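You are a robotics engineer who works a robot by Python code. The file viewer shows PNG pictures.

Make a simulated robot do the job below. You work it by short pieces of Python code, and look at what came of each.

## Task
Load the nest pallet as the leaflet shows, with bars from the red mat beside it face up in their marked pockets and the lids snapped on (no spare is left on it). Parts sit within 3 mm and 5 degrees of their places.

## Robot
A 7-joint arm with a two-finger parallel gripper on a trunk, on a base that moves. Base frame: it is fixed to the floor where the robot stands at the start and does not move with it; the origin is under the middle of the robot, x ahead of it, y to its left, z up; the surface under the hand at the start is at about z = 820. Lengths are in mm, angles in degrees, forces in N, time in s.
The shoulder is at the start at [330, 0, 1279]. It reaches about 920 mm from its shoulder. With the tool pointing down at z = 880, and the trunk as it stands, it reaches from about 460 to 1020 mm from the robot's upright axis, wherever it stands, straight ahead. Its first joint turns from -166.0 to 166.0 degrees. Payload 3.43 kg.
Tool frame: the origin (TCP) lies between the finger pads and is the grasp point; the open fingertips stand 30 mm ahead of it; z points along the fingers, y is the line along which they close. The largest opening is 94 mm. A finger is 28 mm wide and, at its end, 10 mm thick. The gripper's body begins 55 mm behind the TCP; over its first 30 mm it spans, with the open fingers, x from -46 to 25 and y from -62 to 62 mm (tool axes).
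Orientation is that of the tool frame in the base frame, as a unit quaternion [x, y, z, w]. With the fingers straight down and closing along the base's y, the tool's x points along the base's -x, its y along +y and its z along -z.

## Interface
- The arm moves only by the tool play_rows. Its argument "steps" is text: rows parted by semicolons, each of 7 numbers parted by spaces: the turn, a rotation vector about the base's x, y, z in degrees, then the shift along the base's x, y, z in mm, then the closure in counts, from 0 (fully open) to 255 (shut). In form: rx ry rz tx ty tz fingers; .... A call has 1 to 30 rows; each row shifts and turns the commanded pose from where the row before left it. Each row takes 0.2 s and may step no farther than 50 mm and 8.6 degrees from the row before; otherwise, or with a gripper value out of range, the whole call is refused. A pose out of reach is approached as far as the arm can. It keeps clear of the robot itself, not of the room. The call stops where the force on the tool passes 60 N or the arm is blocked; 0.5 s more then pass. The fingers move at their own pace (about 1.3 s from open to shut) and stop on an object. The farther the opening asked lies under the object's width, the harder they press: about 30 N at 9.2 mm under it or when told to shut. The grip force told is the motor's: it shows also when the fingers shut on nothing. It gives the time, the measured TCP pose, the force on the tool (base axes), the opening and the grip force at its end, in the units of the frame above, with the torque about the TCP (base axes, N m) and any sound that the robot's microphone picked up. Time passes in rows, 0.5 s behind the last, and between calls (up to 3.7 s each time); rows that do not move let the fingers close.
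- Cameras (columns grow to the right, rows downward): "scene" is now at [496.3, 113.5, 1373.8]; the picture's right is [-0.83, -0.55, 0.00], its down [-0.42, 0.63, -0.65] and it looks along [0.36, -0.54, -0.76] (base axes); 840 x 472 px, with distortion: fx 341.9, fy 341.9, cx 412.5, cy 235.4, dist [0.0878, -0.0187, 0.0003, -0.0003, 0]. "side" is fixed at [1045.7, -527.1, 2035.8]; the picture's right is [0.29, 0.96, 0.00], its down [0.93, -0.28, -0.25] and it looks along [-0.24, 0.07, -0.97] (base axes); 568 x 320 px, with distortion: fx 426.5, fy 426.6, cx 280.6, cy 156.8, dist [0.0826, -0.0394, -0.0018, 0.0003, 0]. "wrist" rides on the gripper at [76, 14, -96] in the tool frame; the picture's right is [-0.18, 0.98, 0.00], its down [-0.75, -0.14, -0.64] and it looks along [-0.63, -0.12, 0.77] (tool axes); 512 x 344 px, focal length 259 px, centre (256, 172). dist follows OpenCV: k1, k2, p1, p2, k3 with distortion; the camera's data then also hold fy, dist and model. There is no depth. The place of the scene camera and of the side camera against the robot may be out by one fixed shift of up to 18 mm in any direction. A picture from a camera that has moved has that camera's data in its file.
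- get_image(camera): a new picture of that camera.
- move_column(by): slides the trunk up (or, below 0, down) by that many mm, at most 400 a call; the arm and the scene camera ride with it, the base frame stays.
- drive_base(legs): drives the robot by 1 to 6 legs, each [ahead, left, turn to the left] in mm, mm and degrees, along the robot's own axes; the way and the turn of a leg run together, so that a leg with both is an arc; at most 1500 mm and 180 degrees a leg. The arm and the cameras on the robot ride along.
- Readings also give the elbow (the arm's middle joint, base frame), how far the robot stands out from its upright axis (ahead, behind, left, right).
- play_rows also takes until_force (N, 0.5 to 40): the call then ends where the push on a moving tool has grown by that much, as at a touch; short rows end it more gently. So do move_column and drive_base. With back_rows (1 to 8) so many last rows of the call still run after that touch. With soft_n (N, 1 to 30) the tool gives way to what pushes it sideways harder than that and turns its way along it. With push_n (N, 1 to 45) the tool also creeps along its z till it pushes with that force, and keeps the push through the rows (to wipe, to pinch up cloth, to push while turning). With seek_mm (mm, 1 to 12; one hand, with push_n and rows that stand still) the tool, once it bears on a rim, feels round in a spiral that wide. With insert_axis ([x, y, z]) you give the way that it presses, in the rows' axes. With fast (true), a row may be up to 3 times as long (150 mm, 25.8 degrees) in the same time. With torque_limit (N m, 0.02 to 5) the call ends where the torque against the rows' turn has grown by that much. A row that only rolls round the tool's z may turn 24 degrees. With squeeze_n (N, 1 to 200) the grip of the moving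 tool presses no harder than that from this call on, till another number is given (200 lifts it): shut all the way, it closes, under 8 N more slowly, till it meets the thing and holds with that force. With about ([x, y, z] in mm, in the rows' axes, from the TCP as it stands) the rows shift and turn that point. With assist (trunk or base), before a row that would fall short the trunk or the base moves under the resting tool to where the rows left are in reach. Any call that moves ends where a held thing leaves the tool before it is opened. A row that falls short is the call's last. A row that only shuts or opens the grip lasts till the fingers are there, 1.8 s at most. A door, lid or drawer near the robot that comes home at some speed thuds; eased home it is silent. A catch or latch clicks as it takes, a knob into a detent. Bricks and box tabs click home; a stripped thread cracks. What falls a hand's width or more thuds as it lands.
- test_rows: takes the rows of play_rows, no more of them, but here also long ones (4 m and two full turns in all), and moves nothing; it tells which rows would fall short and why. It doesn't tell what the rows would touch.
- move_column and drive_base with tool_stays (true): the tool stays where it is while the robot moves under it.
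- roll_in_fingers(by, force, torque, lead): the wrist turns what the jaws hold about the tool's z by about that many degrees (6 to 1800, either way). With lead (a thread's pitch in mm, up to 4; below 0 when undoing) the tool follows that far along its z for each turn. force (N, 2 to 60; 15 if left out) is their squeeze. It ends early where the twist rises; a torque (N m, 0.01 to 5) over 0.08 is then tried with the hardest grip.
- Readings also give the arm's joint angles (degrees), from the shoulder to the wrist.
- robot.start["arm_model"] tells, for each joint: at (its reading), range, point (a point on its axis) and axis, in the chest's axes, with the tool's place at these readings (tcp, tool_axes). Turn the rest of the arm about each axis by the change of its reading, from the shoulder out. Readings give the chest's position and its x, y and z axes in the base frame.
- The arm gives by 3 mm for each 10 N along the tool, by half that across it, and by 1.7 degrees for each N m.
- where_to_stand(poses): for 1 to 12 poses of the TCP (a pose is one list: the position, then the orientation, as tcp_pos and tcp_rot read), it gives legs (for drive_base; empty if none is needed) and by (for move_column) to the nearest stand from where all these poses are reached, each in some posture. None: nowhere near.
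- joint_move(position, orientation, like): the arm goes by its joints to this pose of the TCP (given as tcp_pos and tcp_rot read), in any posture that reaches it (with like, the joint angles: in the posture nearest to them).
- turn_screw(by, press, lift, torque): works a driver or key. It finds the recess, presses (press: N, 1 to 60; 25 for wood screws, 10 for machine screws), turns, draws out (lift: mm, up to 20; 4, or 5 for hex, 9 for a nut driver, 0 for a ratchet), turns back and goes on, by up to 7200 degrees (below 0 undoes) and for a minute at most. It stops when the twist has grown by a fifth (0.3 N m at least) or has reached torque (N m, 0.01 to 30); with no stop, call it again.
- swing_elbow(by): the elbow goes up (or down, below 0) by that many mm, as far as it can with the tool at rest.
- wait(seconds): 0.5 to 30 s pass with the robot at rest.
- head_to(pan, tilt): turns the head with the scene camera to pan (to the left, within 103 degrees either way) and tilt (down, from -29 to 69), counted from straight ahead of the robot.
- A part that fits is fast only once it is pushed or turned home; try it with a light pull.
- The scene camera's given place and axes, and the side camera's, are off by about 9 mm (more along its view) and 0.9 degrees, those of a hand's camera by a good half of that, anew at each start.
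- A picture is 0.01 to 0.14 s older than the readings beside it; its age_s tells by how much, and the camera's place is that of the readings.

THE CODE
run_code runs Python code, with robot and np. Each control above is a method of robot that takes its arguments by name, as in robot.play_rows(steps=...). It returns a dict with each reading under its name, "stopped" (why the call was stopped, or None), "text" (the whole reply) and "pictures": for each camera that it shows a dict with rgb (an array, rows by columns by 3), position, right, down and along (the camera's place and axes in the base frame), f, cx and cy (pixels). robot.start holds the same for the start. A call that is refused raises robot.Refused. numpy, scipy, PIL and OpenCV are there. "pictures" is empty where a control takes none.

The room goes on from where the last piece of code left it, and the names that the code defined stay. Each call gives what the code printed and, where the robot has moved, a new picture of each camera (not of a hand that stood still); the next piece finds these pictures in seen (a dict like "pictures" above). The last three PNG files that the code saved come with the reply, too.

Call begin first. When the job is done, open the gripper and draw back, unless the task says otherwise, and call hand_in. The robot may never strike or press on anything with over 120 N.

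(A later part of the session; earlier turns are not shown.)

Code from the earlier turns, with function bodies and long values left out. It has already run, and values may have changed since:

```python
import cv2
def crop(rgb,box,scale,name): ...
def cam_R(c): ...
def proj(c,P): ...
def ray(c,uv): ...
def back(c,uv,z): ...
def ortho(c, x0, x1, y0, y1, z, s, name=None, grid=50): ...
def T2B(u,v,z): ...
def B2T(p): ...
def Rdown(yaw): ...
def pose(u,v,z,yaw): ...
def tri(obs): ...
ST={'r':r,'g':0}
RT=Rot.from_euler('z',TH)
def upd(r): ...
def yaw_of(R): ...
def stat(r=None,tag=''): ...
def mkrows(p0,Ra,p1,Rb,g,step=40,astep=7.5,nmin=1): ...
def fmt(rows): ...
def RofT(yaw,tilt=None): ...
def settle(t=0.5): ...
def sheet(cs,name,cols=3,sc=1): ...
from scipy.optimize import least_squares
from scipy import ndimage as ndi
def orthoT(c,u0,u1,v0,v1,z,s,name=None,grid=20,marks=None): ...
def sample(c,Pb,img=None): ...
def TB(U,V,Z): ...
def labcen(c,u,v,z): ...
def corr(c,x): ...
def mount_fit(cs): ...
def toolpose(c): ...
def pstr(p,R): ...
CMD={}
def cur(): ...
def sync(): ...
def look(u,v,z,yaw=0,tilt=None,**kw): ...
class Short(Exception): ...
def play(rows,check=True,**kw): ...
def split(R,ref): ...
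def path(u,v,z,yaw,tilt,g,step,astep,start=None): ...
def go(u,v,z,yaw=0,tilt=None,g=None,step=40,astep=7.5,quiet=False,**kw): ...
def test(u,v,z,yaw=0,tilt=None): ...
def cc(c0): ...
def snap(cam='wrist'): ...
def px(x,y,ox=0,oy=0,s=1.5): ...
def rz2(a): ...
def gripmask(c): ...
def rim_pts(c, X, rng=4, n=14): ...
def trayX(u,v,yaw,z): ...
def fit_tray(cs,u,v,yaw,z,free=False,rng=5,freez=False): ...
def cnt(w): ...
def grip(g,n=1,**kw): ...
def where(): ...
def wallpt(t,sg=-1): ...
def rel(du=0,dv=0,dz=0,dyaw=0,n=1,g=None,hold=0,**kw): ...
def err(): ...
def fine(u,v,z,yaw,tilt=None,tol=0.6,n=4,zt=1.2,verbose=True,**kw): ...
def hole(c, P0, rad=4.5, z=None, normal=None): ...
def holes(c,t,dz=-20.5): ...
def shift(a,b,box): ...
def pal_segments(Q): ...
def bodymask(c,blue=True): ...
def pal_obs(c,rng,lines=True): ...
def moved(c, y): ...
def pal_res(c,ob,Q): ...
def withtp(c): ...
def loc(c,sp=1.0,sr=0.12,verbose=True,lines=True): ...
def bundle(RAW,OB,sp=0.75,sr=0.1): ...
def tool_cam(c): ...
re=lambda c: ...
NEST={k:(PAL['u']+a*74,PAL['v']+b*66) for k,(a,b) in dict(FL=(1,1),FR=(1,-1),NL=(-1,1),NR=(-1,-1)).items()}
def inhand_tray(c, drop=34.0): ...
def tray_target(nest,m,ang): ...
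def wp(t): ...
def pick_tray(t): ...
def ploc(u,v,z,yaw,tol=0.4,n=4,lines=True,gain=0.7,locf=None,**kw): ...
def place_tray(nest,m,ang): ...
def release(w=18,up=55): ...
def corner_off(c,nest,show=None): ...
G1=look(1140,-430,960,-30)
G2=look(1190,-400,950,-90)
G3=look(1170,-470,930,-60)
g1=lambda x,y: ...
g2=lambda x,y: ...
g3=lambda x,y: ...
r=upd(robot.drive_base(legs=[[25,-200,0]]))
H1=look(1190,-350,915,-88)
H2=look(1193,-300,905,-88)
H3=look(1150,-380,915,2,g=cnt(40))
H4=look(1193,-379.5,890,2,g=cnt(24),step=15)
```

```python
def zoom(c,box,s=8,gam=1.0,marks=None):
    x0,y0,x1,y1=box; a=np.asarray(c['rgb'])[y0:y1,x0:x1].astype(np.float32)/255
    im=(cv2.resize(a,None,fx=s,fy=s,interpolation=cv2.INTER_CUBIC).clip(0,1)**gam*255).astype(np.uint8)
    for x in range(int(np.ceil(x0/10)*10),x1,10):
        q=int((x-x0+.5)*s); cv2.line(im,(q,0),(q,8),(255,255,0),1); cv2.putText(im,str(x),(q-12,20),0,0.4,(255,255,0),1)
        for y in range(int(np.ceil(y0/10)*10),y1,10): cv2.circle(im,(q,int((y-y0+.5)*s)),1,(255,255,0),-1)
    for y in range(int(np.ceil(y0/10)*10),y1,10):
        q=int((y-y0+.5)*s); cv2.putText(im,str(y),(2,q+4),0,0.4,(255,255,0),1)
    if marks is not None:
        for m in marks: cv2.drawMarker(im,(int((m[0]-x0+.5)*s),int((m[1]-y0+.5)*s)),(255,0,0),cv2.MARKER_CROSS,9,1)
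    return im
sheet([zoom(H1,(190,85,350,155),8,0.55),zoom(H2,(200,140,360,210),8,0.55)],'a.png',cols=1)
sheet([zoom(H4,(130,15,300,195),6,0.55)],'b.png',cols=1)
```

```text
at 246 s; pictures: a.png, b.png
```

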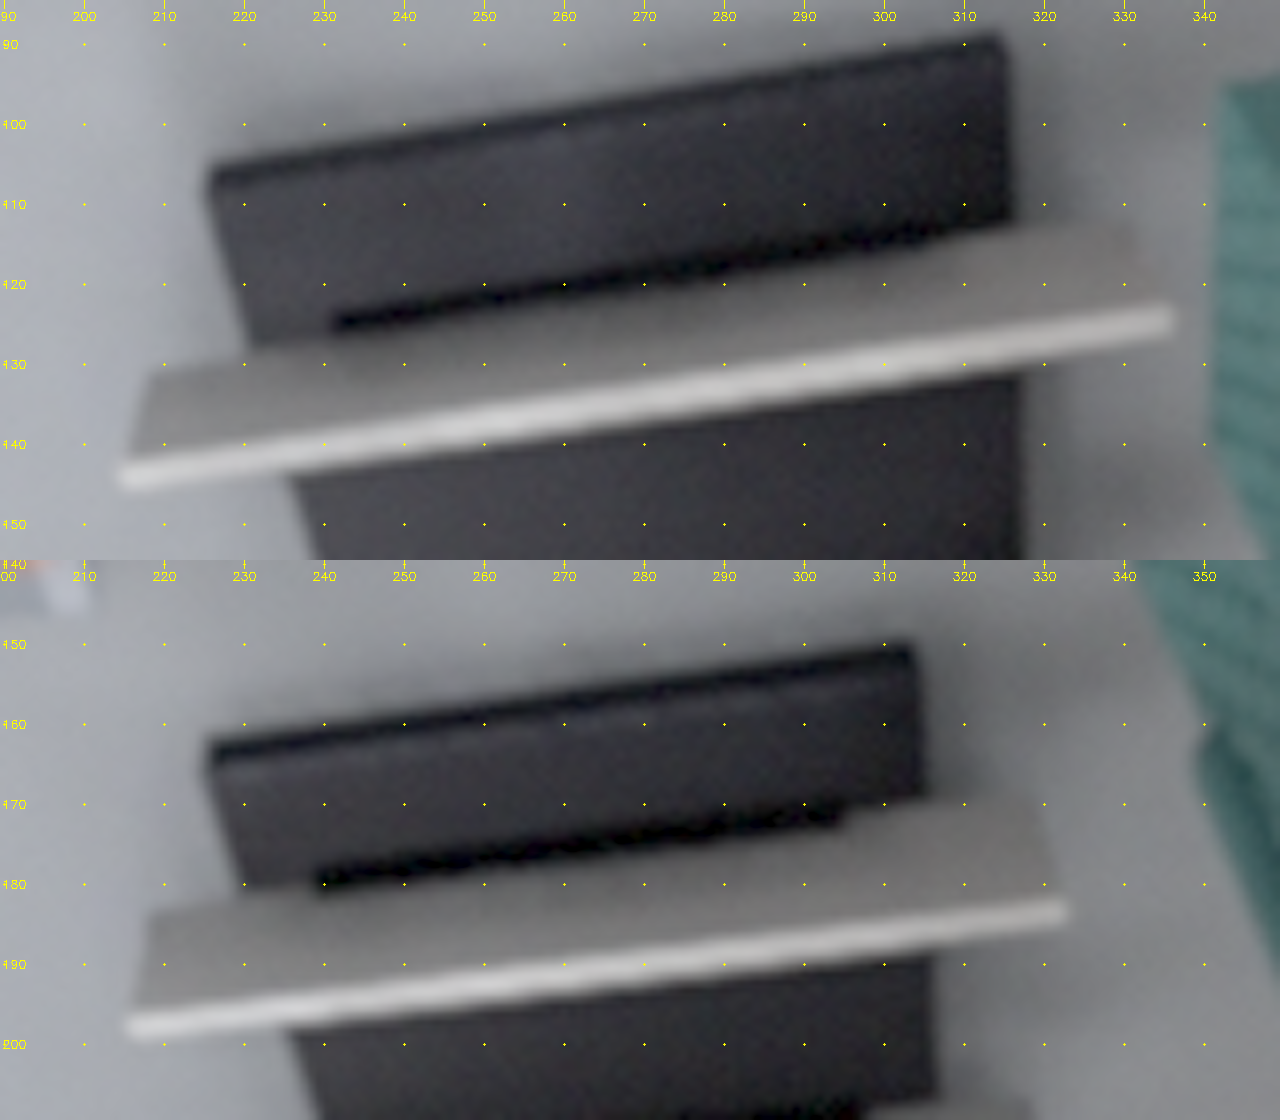

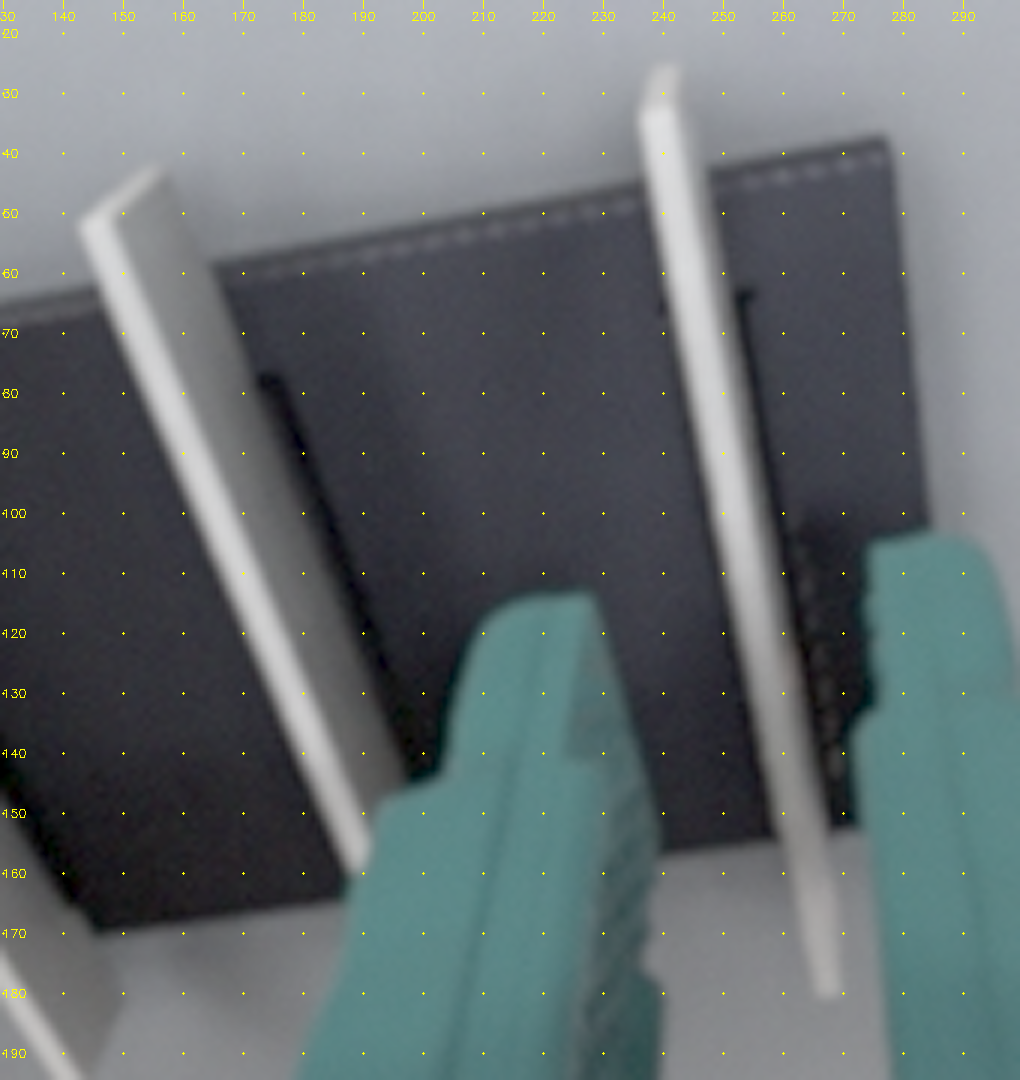

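```python
for nm,obs in dict(neartop=[(H1,(204.3,144.2)),(H2,(215.2,197.8)),(H4,(239.2,32.3))],fartop=[(H1,(336.2,124.2)),(H2,(333,183.3)),(H4,(267.2,180.7))],nearbot=[(H1,(207.8,131.2)),(H2,(217.8,183.6)),(H4,(242.5,25))],farbot=[(H1,(330.6,111.5)),(H2,(328.5,169))],rail=[(H1,(231,126.3)),(H2,(239,181.6)),(H4,(252.5,63))]).items():
    X,e=tri(obs); print(nm,B2T(X).round(1),e)
```

```text
neartop [1142.9 -379.   847.3] [array([-0.3,  0.4]), array([ 0.1, -0.3]), array([0.1, 0.3])]
fartop [1243.7 -376.7  847.1] [array([0.3, 0.8]), array([-0.2, -0.3]), array([ 0.4, -0.3])]
nearbot [1143.3 -378.1  829.9] [array([-0.3,  0.5]), array([-0. , -0.5]), array([0. , 0.5])]
farbot [1242.4 -372.5  833.8] [array([0.4, 0. ]), array([-0.4,  0. ])]
rail [1163.6 -375.7  832.3] [array([-0.3,  1.2]), array([-0.3, -1.1]), array([0.1, 1. ])]
at 246 s; pictures: none, as the robot has not moved
```

```python
DZ=847.2; DL=100.8
def fit_div(c,u,v,yaw,z=DZ,ends=(True,True),verbose=True):
    gr=np.asarray(c['rgb'],np.float32).mean(2); m=gripmask(c); x=np.array([u,v,yaw],float)
    for it in range(2):
        X=trayX(x[0],x[1],x[2],z); d=np.arange(-5,5.01,0.1); pts=[]
        for t in np.linspace(-46,46,24):
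            Pb=X(np.full_like(d,t),d); mm=sample(c,Pb,m)
            if np.any(np.isnan(mm)) or mm.max()>0: continue
            p=sample(c,Pb,gr); k=np.argmax(p)
            if k<15 or k>len(d)-16: continue
            lo=max(p[:k].min(),p[k:].min())
            if p[k]-lo<15: continue
            # half-height on the side whose wall is hidden gives a clean edge
            g=np.gradient(p); i0=np.argmax(g[:k]); pts.append((t,d[i0]+1.6))
        pts=np.array(pts); A=np.c_[np.ones(len(pts)),pts[:,0]]
        b=least_squares(lambda b:A@b-pts[:,1],[0,0],loss='soft_l1',f_scale=0.2).x
        x[:2]+=rz2(x[2])@[0,b[0]]; x[2]+=np.degrees(b[1])
    X=trayX(x[0],x[1],x[2],z); e=[]
    for sg in (-1,1):
        d=np.arange(-6,6.01,0.1); Dm,Wm=np.meshgrid(sg*(DL/2+d),[-.6,0,.6],indexing='ij'); Pb=X(Dm,Wm); p=sample(c,Pb,gr).mean(1)
        e.append(sg*d[np.argmin(np.gradient(ndi.gaussian_filter1d(p,2)))])
    a=np.mean([q for q,k in zip(e,ends) if k]); x[:2]+=rz2(x[2])@[a,0]
    if verbose: print('div',x.round(2),'ends',np.round(e,2),'n',len(pts))
    return x
def pick_div(u,v,yaw=1.5,first=False):
    if not first:
        go(u,v,925,yaw,g=cnt(24),quiet=True); go(u,v,890,yaw,step=15,quiet=True); settle()
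    c=snap(); p,R=toolpose(c); x=fit_div(c,u,v,yaw); assert np.hypot(x[0]-u,x[1]-v)<6
    d=np.r_[x[:2],866]-B2T(p); dy=x[2]-split(R,0)[0]; d[2]=866-B2T(CMD['p'])[2]*0.5-B2T(p)[2]*0.5; print('rel',d.round(2),round(dy,2))
    rel(d[0],d[1],0,dy); r=rel(0,0,d[2],n=4,until_force=6); stat(); assert not r['stopped']
    c1=snap()
    grip(255); settle(); stat(); assert 1<ST['r']['gripper_width']<5
    c2=snap()
    r=rel(dz=10,n=4,until_force=8); stat(); assert not r['stopped']
    rel(dz=50,n=3); settle(); stat(); c3=snap()
    sheet([zoom(q,(190,0,320,200),4) for q in (c1,c2,c3)],'a.png'); return c1,c2,c3
K=pick_div(1193.3,-377.8,1.4,first=True)
```

```text
div [1193.36 -378.2     1.4 ] ends [0.  0.1] n 16
rel [  2.08  -0.76 -24.86] -0.62
 t 248.3 T [1193.6 -378.3  866.3] yaw 1.7 zax [ 0.  0. -1.] F [-0.1  0.6  0.6] M [-0.01 -0.01 -0.02] w 24.1 gf 0.2 stop None {}
 t 249.8 T [1194.2 -379.5  866.9] yaw 1.7 zax [-0.     0.002 -1.   ] F [ 0.4  1.3 -0.5] M [0.03 0.01 0.01] w 2.0 gf 30.1 stop None {}
 t 251.0 T [1192.9 -380.1  875.8] yaw 1.7 zax [ 0.  0. -1.] F [ 0.5 -0.4  0.6] M [0.02 0.01 0.01] w 2.0 gf 29.7 stop None {}
 t 252.4 T [1193.  -378.7  926.3] yaw 1.7 zax [ 0.  0. -1.] F [-0.2  0.2  0. ] M [ 0.    0.02 -0.02] w 2.0 gf 29.7 stop None {}
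at 252 s; pictures: scene, wrist, side, a.png
```

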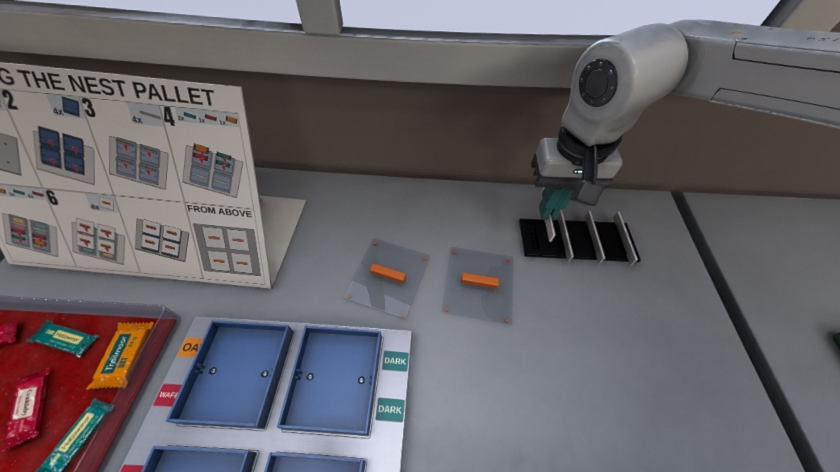

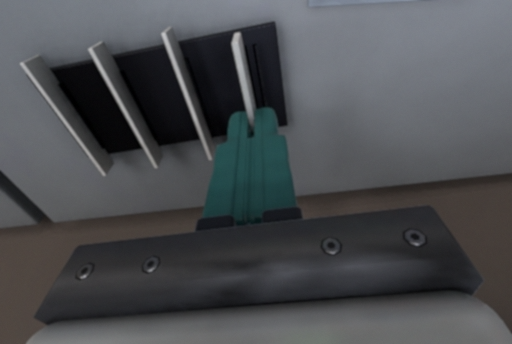

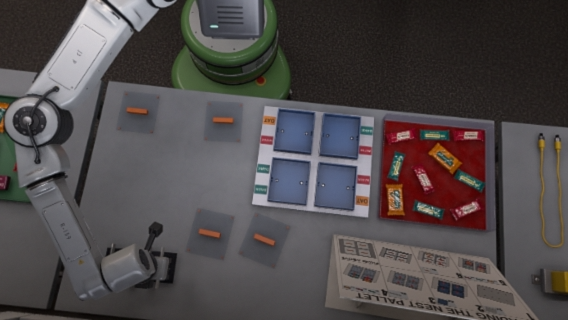

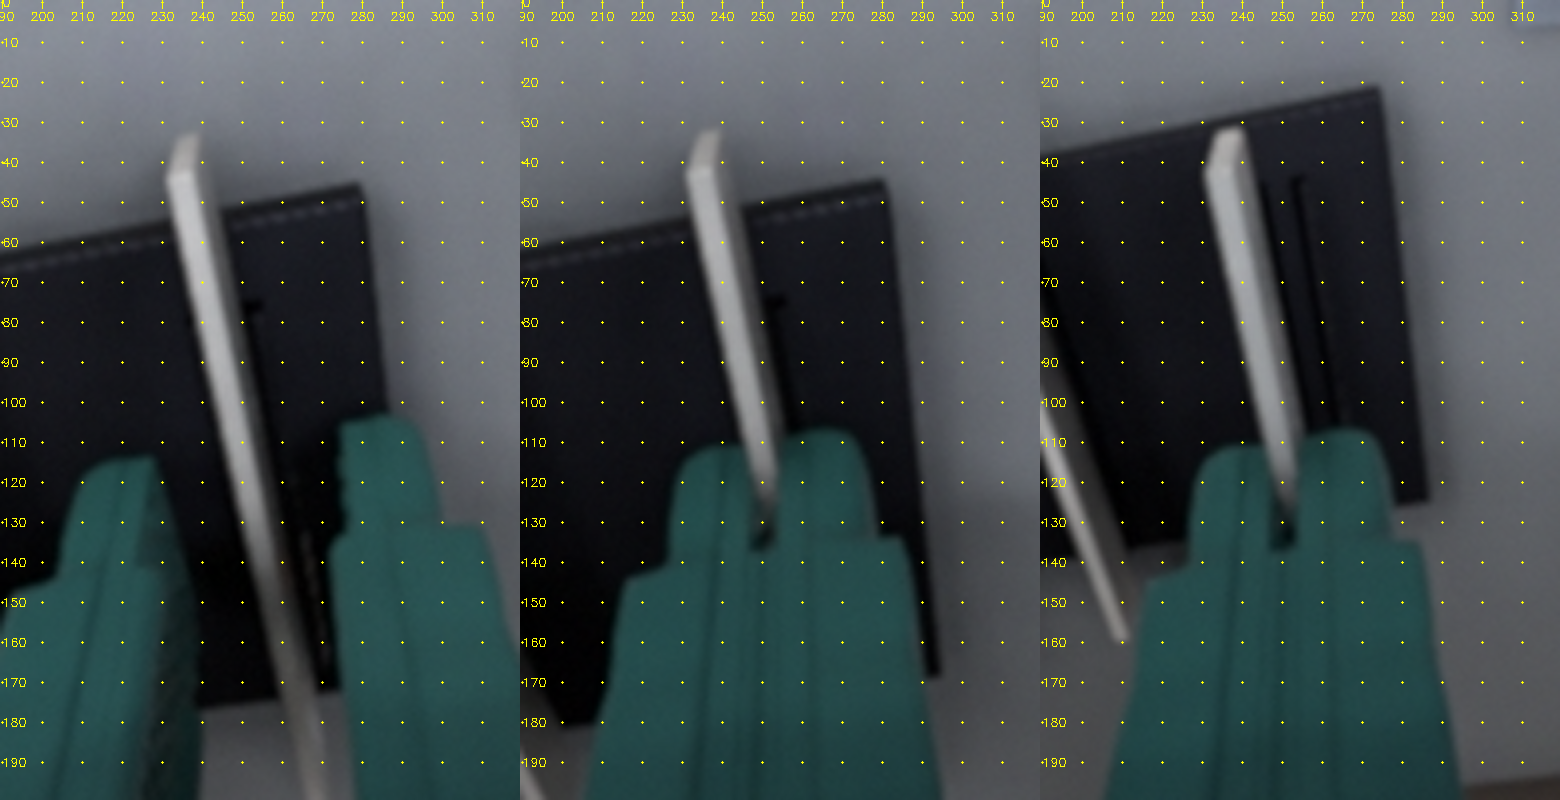

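```python
def intool(c,uv,z):
    tc=tool_cam(re(c)); d=ray(tc,uv)[0]; return tc['position']+d*(z-tc['position'][2])/d[2]
def div_end(c,ztop=19.2):
    tc=tool_cam(re(c)); gr=np.asarray(c['rgb'],np.float32).mean(2)
    out=[]
    for z,sg in ((ztop,0),(ztop+17.5,1)):
        d=np.arange(46,55.01,0.05); p=np.mean([sample(tc,np.c_[d,np.full_like(d,y),np.full_like(d,z)],gr) for y in (-.6,0,.6)],0)
        g=ndi.gaussian_filter1d(p,4,order=1,mode='nearest'); out.append(d[np.argmin(g)] if sg else None)
    # lateral place of the top face
    ys=[]
    for x_ in (25,35,45):
        d=np.arange(-4,4.01,0.05); p=sample(tc,np.c_[np.full_like(d,x_),d,np.full_like(d,ztop)],gr); ys.append(d[np.argmax(ndi.gaussian_filter1d(p,4,order=1,mode='nearest'))])
    print('bottom end x',out[1],'edge y',np.round(ys,2)); return out[1]
print(intool(K[2],(234.3,41.3),19.2),intool(K[2],(237,31),36.7),intool(K[0],(234.2,42.2),19.2))
for k in K: xe=div_end(k)
go(1050,-200,960,-60)
go(924.2,56,930,-90); print(ST['r']['joint angles'],ST['r']['elbow'])
settle(); c=snap(); print(pstr(*toolpose(c))); tt=fit_tray([c],*NEST['FL'],0,861.2,freez=True); c=loc(c);  tt=fit_tray([c],*NEST['FL'],0,861.2,freez=True)
```

```text
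[50.54387436 -0.19571149 19.2       ] [ 5.07922442e+01 -1.02071943e-02  3.67000000e+01] [50.22102933 -0.30818787 19.2       ]
bottom end x 49.89999999999978 edge y [-2.05 -1.95 -1.95]
bottom end x 50.24999999999976 edge y [-2.   -1.95 -1.9 ]
bottom end x 50.499999999999744 edge y [-2.   -1.9  -1.85]
 t 254.6 T [1048.4 -198.5  960.3] yaw -59.9 zax [ 0.001 -0.003 -1.   ] F [ 0.1 -0.7  0. ] M [ 0.01  0.   -0.02] w 2.0 gf 30.4 stop None {}
 t 256.8 T [923.7  56.5 929.4] yaw -90.2 zax [ 0.001  0.004 -1.   ] F [-0.1 -0.2  0. ] M [ 0.02 -0.   -0.01] w 2.0 gf 30.2 stop None {}
[-14.4, 79.9, -99.9, 75.3, -97.5, 77.8, 1.5] [779.0, -618.6, 1205.9]
T [923.71  54.24 930.24] yaw -90.00 zax [-3.e-04  8.e-04 -1.e+00]
tray [9.2374e+02 5.4890e+01 6.0000e-02 8.6054e+02 6.0500e+01 5.3000e+01] n [[14, 14, 6, 6]] rms 0.06
loc T [923.6   55.05 930.13] yaw -90.03 zax [-1.e-04  1.e-03 -1.e+00] | d [-0.12  0.82 -0.11] n 7 rms 0.04 sd [0.59 0.29 0.82]
tray [9.2363e+02 5.5720e+01 2.0000e-02 8.6043e+02 6.0500e+01 5.3000e+01] n [[14, 14, 6, 6]] rms 0.06
at 257 s; pictures: scene, wrist, side
```

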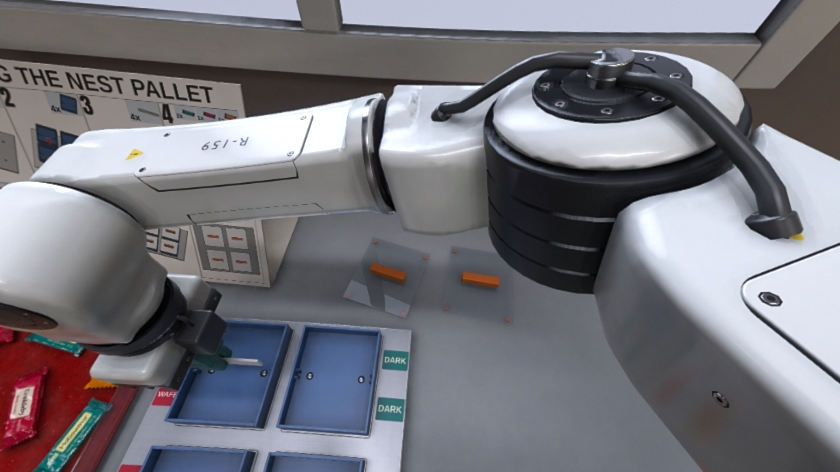

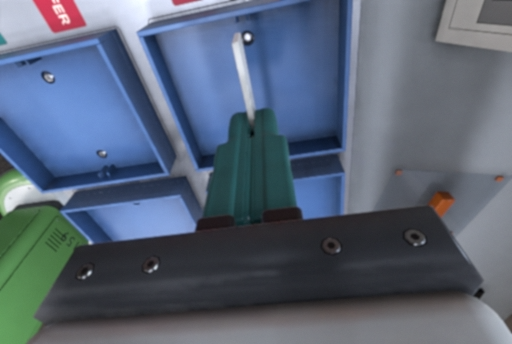

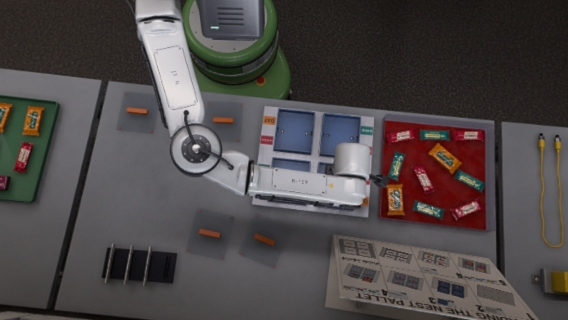

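```python
def over_tray(nest,off,z,yaw=-90,tol=0.35,n=5,gain=0.7,step=12,zr=861.2,freez=True):
    # off: place in the tool frame that is to stand over the tray's middle
    o=(RT.inv()*RofT(yaw)).apply([off[0],off[1],0])
    go(NEST[nest][0]-o[0],NEST[nest][1]-o[1],z,yaw,step=step,quiet=True)
    for i in range(n):
        settle(); c=snap(); p,R=toolpose(c); t=fit_tray([c],*NEST[nest],0,zr,freez=freez)
        y=split(R,yaw)[0]; o=(RT.inv()*RofT(yaw+t[2])).apply([off[0],off[1],0]); pT=B2T(p)
        d=np.r_[t[:2]-o[:2]-pT[:2],z+t[3]-zr-pT[2]]; dy=yaw+t[2]-y; tl=split(R,yaw)[1]
        print('  err',d.round(2),'dyaw %.2f'%dy,'tilt',tl.round(2))
        CMD['p']=T2B(*(pT-np.r_[t[:2]-NEST[nest],t[3]-zr])); CMD['R']=R
        if (np.linalg.norm(d[:2])<tol and abs(dy)<0.3) or i==n-1: break
        rv=T2B(-tl[0]*0.5,-tl[1]*0.5,dy*gain) if np.linalg.norm(tl)>0.3 else T2B(0,0,dy*gain)
        play([list(rv)+list(T2B(d[0]*gain,d[1]*gain,d[2]*gain if abs(d[2])>1 else 0))+[ST['g']]],check=False)
    return c,d
c,d=over_tray('FL',(0.1,-0.3),901)
sheet([zoom(c,(180,0,330,110),9)],'a.png',cols=1)
```

```text
tray [ 9.2588e+02  5.6040e+01 -1.0000e-01  8.6051e+02  6.0500e+01  5.3000e+01] n [[14, 14, 9, 6]] rms 0.09
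  err [ 1.   -0.83 -1.22] dyaw -0.03 tilt [-0.03  0.04  0.  ]
tray [ 9.2375e+02  5.5130e+01 -9.0000e-02  8.6127e+02  6.0500e+01  5.3000e+01] n [[14, 14, 9, 6]] rms 0.08
  err [0.8  0.12 0.2 ] dyaw -0.03 tilt [ 0.02  0.01 -0.  ]
tray [9.2477e+02 5.5690e+01 3.0000e-02 8.6155e+02 6.0500e+01 5.3000e+01] n [[14, 14, 9, 5]] rms 0.09
  err [-0.56 -0.11 -0.46] dyaw 0.00 tilt [ 0.01  0.12 -0.  ]
tray [9.2481e+02 5.5710e+01 5.0000e-02 8.6158e+02 6.0500e+01 5.3000e+01] n [[14, 14, 9, 5]] rms 0.10
  err [-0.53 -0.1  -0.43] dyaw 0.01 tilt [ 0.01  0.13 -0.  ]
tray [9.2481e+02 5.5690e+01 4.0000e-02 8.6157e+02 6.0500e+01 5.3000e+01] n [[14, 14, 9, 6]] rms 0.10
  err [-0.53 -0.11 -0.44] dyaw 0.00 tilt [ 0.01  0.13 -0.  ]
at 262 s; pictures: scene, wrist, side, a.png
```

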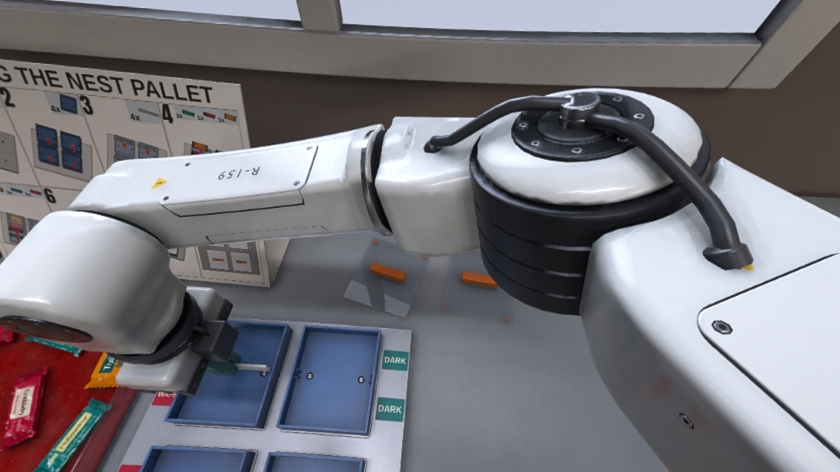

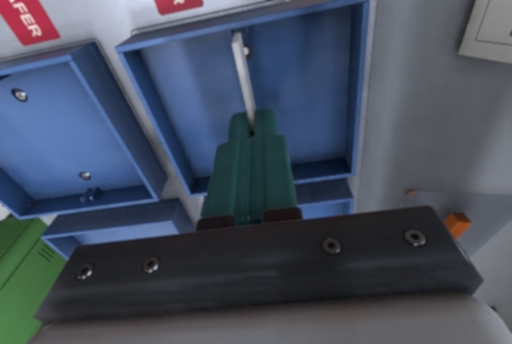

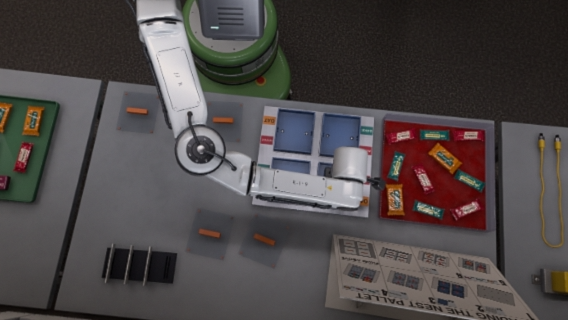

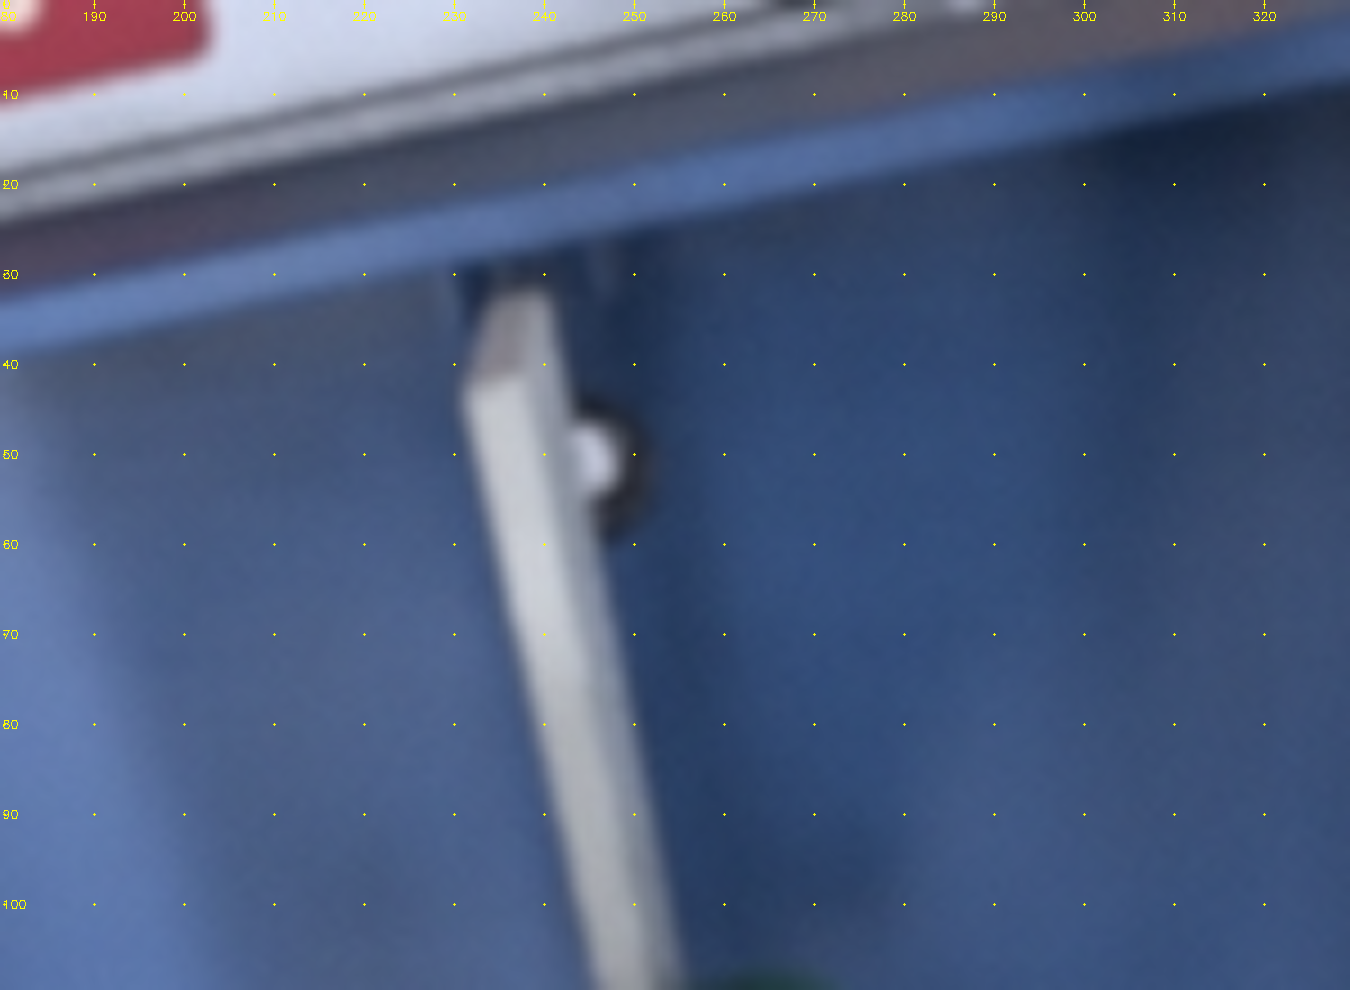

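```python
def terr(nest,off,yaw=-90,zr=861.2):
    c=snap(); p,R=toolpose(c); t=fit_tray([c],*NEST[nest],0,zr,freez=True)
    o=(RT.inv()*R).apply([off[0],off[1],0]); pT=B2T(p); d=t[:2]-o[:2]-pT[:2]; h=pT[2]-t[3]+zr
    print('  err',d.round(2),'z %.2f'%h); return c,d,h
r=rel(dz=-6,n=4,until_force=3); stat(); c1,d,h=terr('FL',(0.1,-0.3))
if not r['stopped']:
    r=rel(dz=-21,n=12,until_force=3); stat()
c2,d,h=terr('FL',(0.1,-0.3))
sheet([zoom(q,(180,0,330,110),5) for q in (c1,c2)],'a.png',cols=2)
```

```text
t 263.5 T [924.   57.6 893.9] yaw -90.0 zax [ 0.  0. -1.] F [-0.   0.3  0.2] M [-0.   -0.02  0.01] w 2.0 gf 29.3 stop None {}
tray [ 9.2431e+02  5.5870e+01 -8.0000e-02  8.6101e+02  6.0500e+01  5.3000e+01] n [[14, 14, 10, 6]] rms 0.10
  err [-0.38 -0.36] z 894.87
 t 266.0 T [924.5  55.5 880. ] yaw -90.0 zax [-0.001 -0.002 -1.   ] F [-1.   0.   1.8] M [-0.09  0.03  0.01] w 2.0 gf 30.3 stop stopped in row 10: the force on the tool changed by as much as was asked; the commanded pose now lies on the row's line, as far along as the tool got {}
tray [ 9.2388e+02  5.3910e+01 -1.9000e-01  8.6167e+02  6.0500e+01  5.3000e+01] n [[14, 14, 11, 0]] rms 0.06
  err [-0.54 -0.2 ] z 879.82
at 266 s; pictures: scene, wrist, side, a.png
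```

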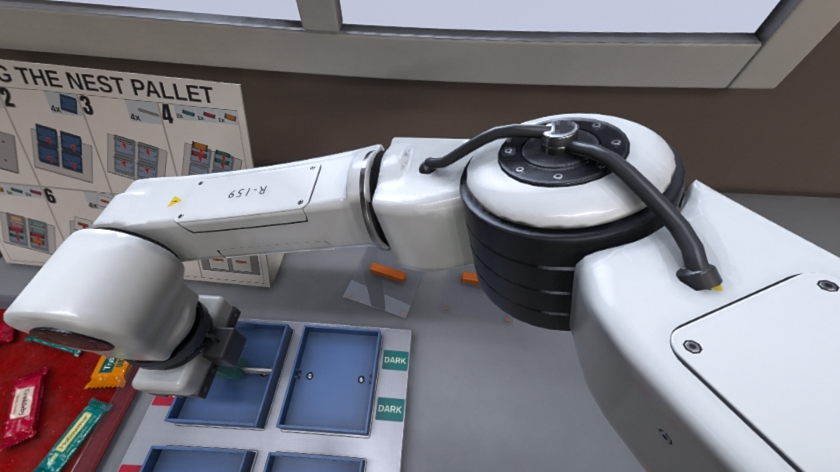

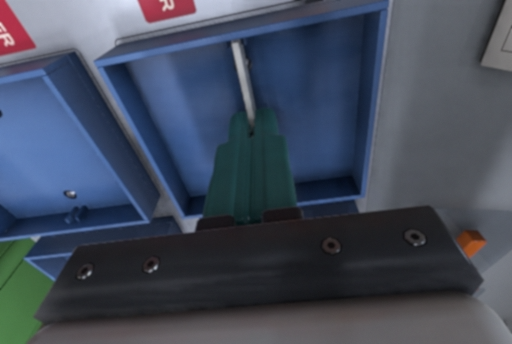

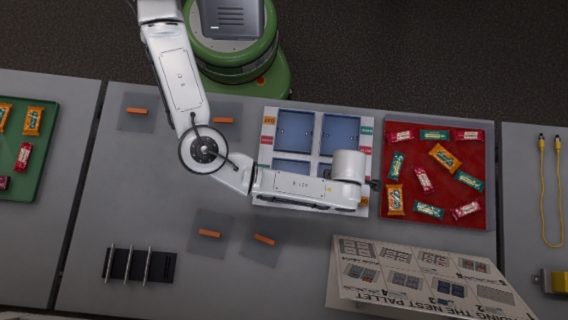

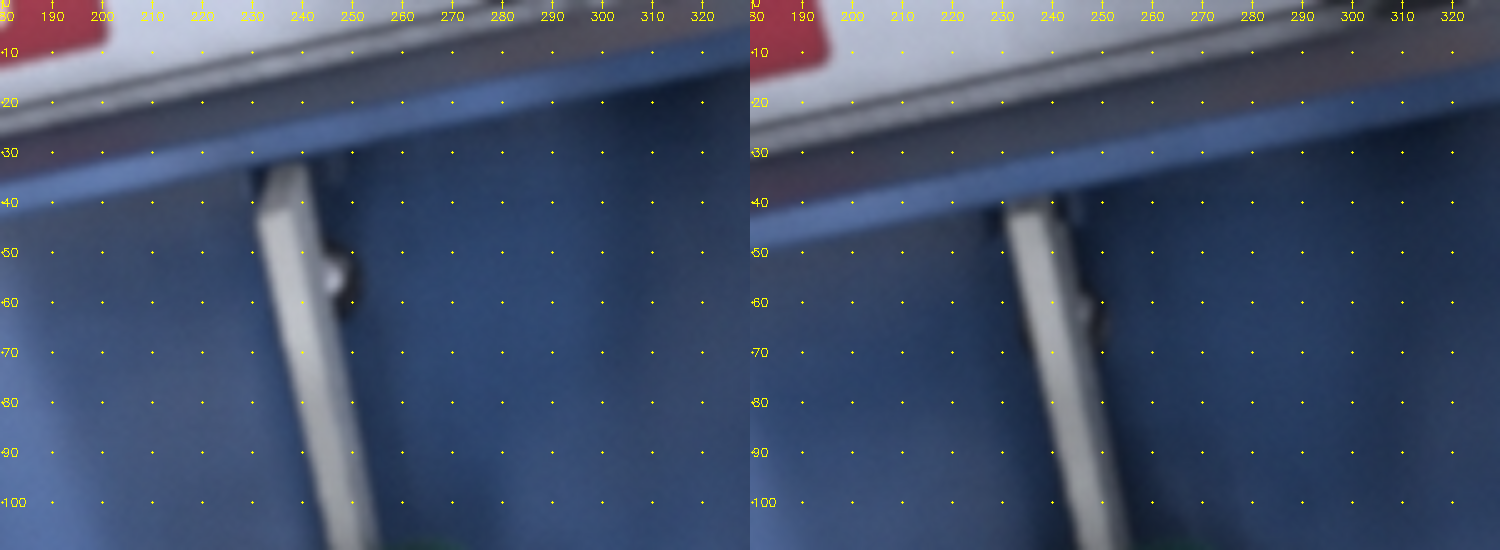

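```python
for i in range(4):
    rel(dz=-1.2,hold=2); c,d,h=terr('FL',(0.1,-0.3)); print('  F',B2T(ST['r']['mean force']).round(1),'M',B2T(ST['r']['wrist_torque']).round(2), [l for l in ST['r']['text'].split('\n') if 'sound' in l or 'click' in l])
    if ST['r']['mean force'][2]>11: break
sheet([zoom(q,(180,0,330,110),5) for q in (c2,c)],'a.png',cols=2)
```

```text
tray [ 9.2383e+02  5.3900e+01 -1.9000e-01  8.6166e+02  6.0500e+01  5.3000e+01] n [[14, 14, 11, 0]] rms 0.07
  err [-0.56 -0.21] z 879.84
  F [-0.3 -0.6  3.8] M [-0.05 -0.02  0.01] []
tray [ 9.2381e+02  5.3890e+01 -1.8000e-01  8.6166e+02  6.0500e+01  5.3000e+01] n [[14, 14, 11, 0]] rms 0.08
  err [-0.56 -0.22] z 879.84
  F [-1. -1.  6.] M [-0.08  0.08  0.01] []
tray [ 9.2379e+02  5.3950e+01 -1.7000e-01  8.6163e+02  6.0500e+01  5.3000e+01] n [[14, 14, 11, 0]] rms 0.07
  err [-0.44 -0.24] z 879.83
  F [ 0.9 -0.4  8. ] M [-0.1  -0.05  0.04] []
tray [ 9.2383e+02  5.3930e+01 -1.9000e-01  8.6166e+02  6.0500e+01  5.3000e+01] n [[14, 14, 11, 0]] rms 0.07
  err [-0.4  -0.26] z 879.80
  F [ 1.  -1.9 10.6] M [-0.09 -0.02 -0.01] []
at 269 s; pictures: scene, wrist, side, a.png
```

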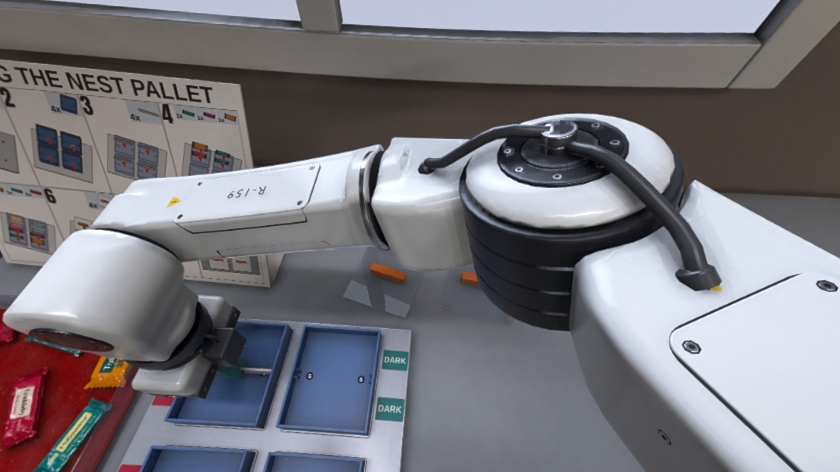

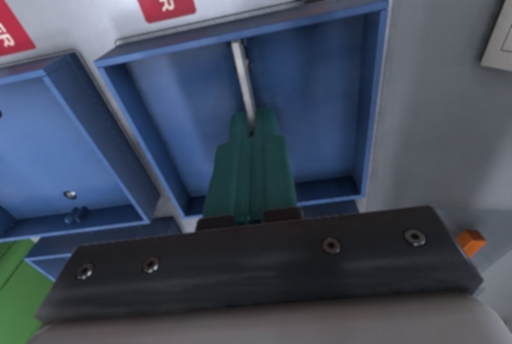

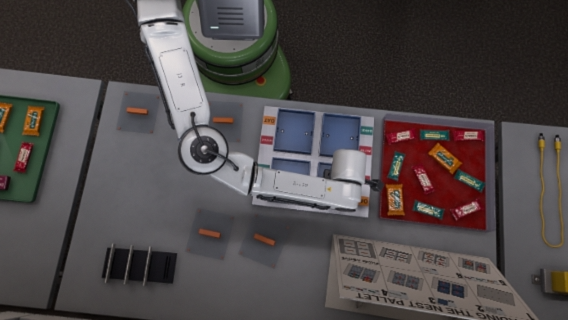

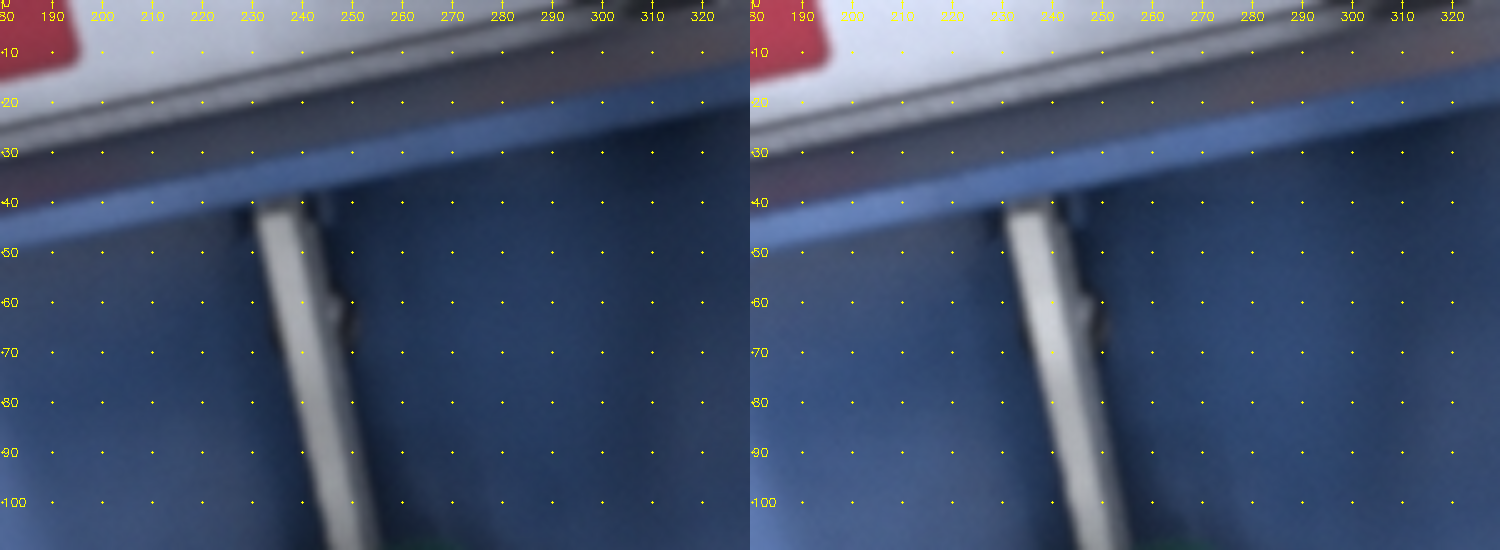

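```python
rel(dz=4.8,hold=1); release(w=14)
L1=look(924,56,935,-90,g=cnt(94))
L2=look(880,56,925,0)
L3=look(850,20,915,0)
sheet([L1,L2,L3],'a.png',cols=2,sc=1.5)
for c in (L1,L2,L3): t=fit_tray([c],*NEST['FL'],0,861.2,freez=True)
```

```text
t 272.2 T [925.1  56.6 934.7] yaw -90.0 zax [ 0.  0. -1.] F [-0.2  0.2 -0.3] M [ 0.01  0.   -0.01] w 14.1 gf 0.0 stop None {}
T [924.63  56.11 935.5 ] yaw -89.95 zax [-0.0022 -0.0023 -1.    ] | read [924.4  57.6 933.9]
T [878.77  56.38 924.84] yaw -0.15 zax [-5.9e-03  2.0e-04 -1.0e+00] | read [879.8  56.4 923.8]
T [851.11  21.65 916.27] yaw -0.07 zax [-5.6e-03 -3.0e-04 -1.0e+00] | read [850.7  21.1 915.7]
tray [9.2452e+02 5.4590e+01 1.0000e-02 8.6160e+02 6.0500e+01 5.3000e+01] n [[3, 14, 7, 12]] rms 0.09
tray [ 9.2366e+02  5.5440e+01 -1.0000e-02  8.6131e+02  6.0500e+01  5.3000e+01] n [[0, 14, 10, 12]] rms 0.21
tray [ 3.6455e+02  7.0760e+01 -1.7000e-01  9.2607e+02  6.0500e+01  5.3000e+01] n [[0, 0, 0, 5]] rms 0.04
at 279 s; pictures: scene, wrist, side, a.png
```

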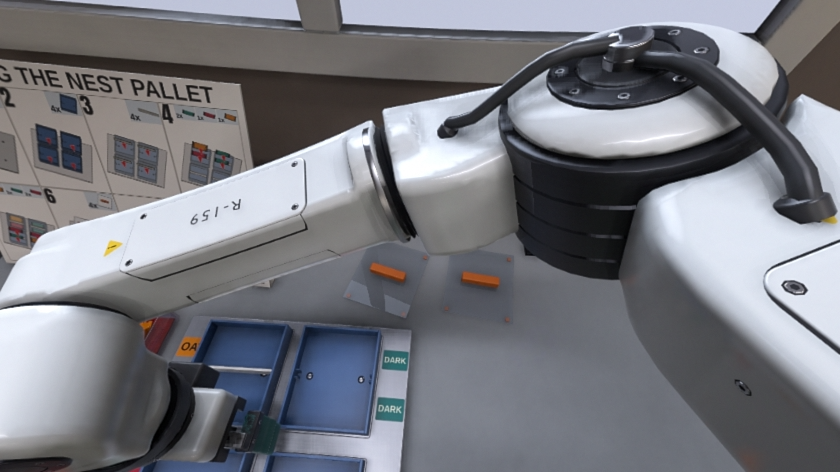

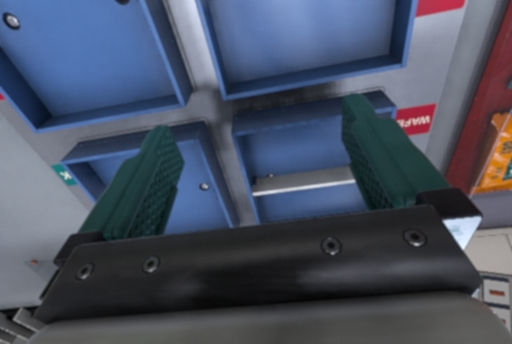

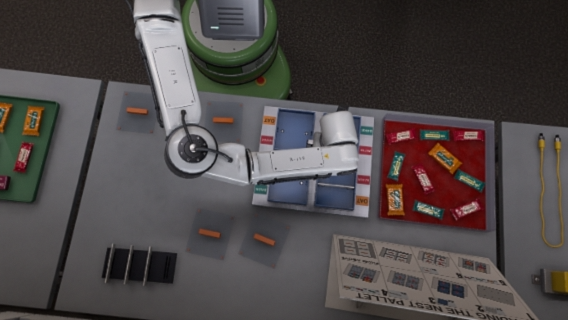

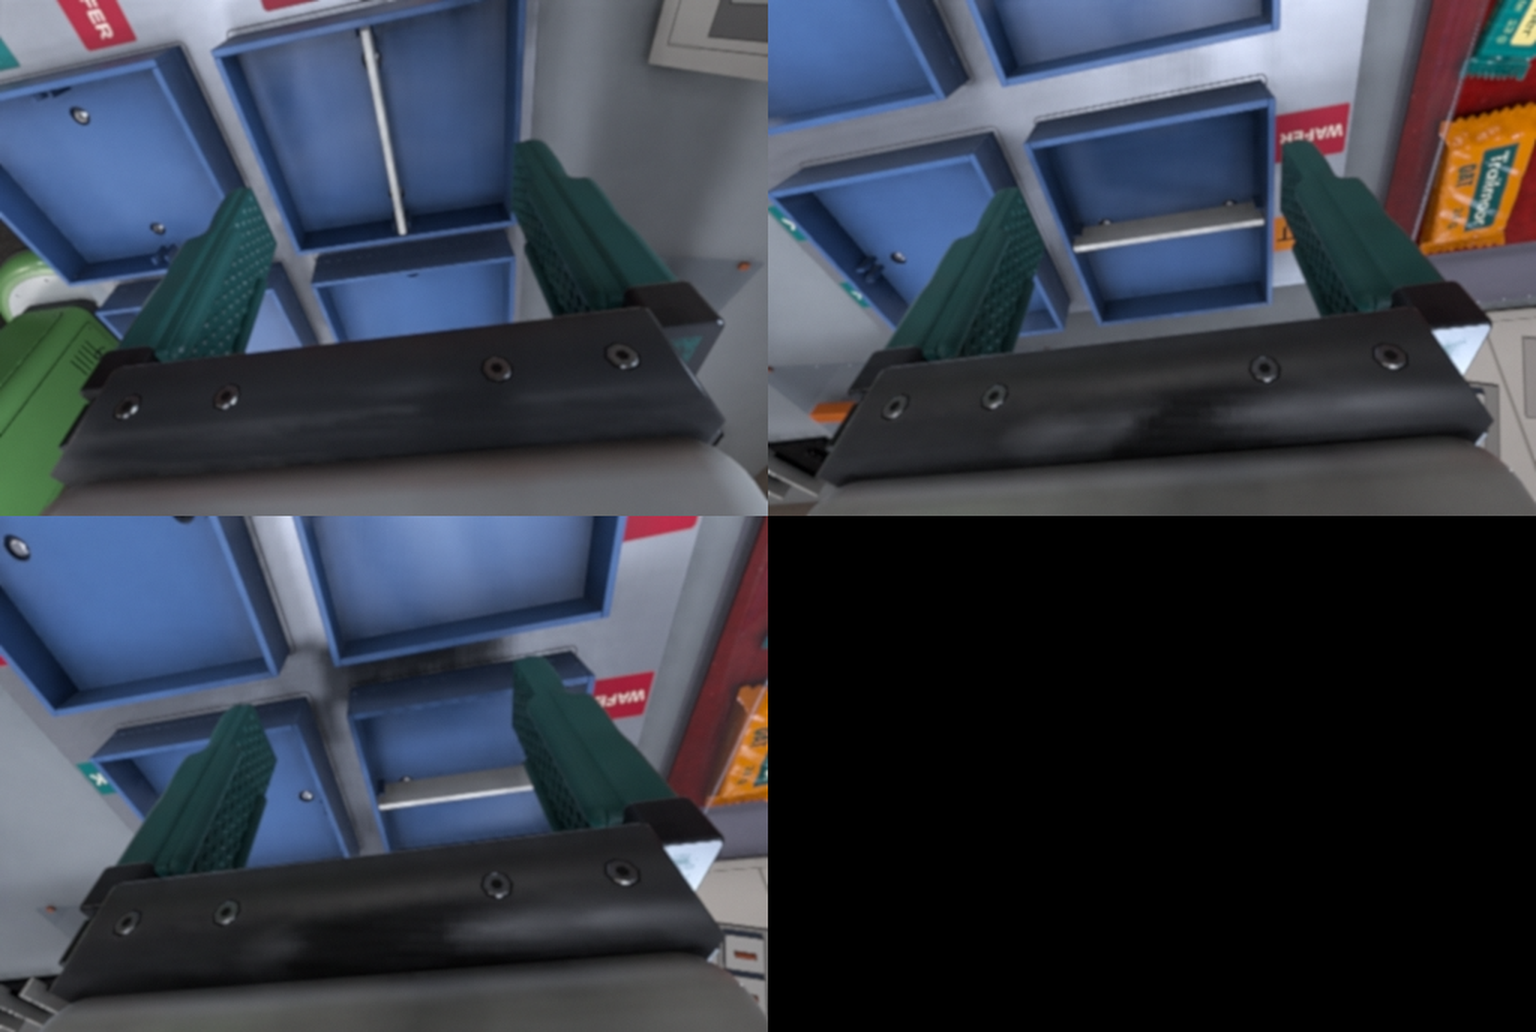

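```python
def div_line(c,t,z=861.2):
    # u of the divider's bright top along v, in the tray's frame, taking it to lie at height z
    gr=np.asarray(c['rgb'],np.float32).mean(2); X=trayX(t[0],t[1],t[2],t[3]+z-861.2); d=np.arange(-6,6.01,0.05); out=[]
    for b in (-44,-30,-15,0,15,30,44):
        Dm,Wm=np.meshgrid(d,b+np.arange(-3,3.1,1),indexing='ij'); p=sample(c,X(Dm,Wm),gr).mean(1); g=ndi.gaussian_filter1d(p,5,order=1,mode='nearest')
        out.append((d[np.argmax(g)],d[np.argmin(g)]))
    return np.array(out).T.round(2)
ta=fit_tray([L1],*NEST['FL'],0,861.2,freez=True); print(div_line(L1,ta))
tb=fit_tray([L2],*NEST['FL'],0,861.2,freez=True); print(div_line(L2,tb)); print(B2T(L2['position']),B2T(L1['position']))
sheet([zoom(L2,(190,120,350,180),9),zoom(L3,(230,150,390,210),9)],'a.png',cols=1)
```

```text
tray [9.2452e+02 5.4590e+01 1.0000e-02 8.6160e+02 6.0500e+01 5.3000e+01] n [[3, 14, 7, 12]] rms 0.09
[[-1.45 -1.3  -1.15 -1.05 -1.05 -1.   -1.  ]
 [ 2.55  2.35  2.35  2.35  2.35  2.3   2.25]]
tray [ 9.2366e+02  5.5440e+01 -1.0000e-02  8.6131e+02  6.0500e+01  5.3000e+01] n [[0, 14, 10, 12]] rms 0.21
[[-3.05 -2.95 -2.95 -3.   -2.95 -2.95 -3.  ]
 [ 0.85  0.55  0.45  0.45  0.6   0.55  0.75]]
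[ 802.87937416   70.55028404 1024.28362507] [ 938.75925262  132.85779065 1034.28430782]
at 279 s; pictures: a.png
```

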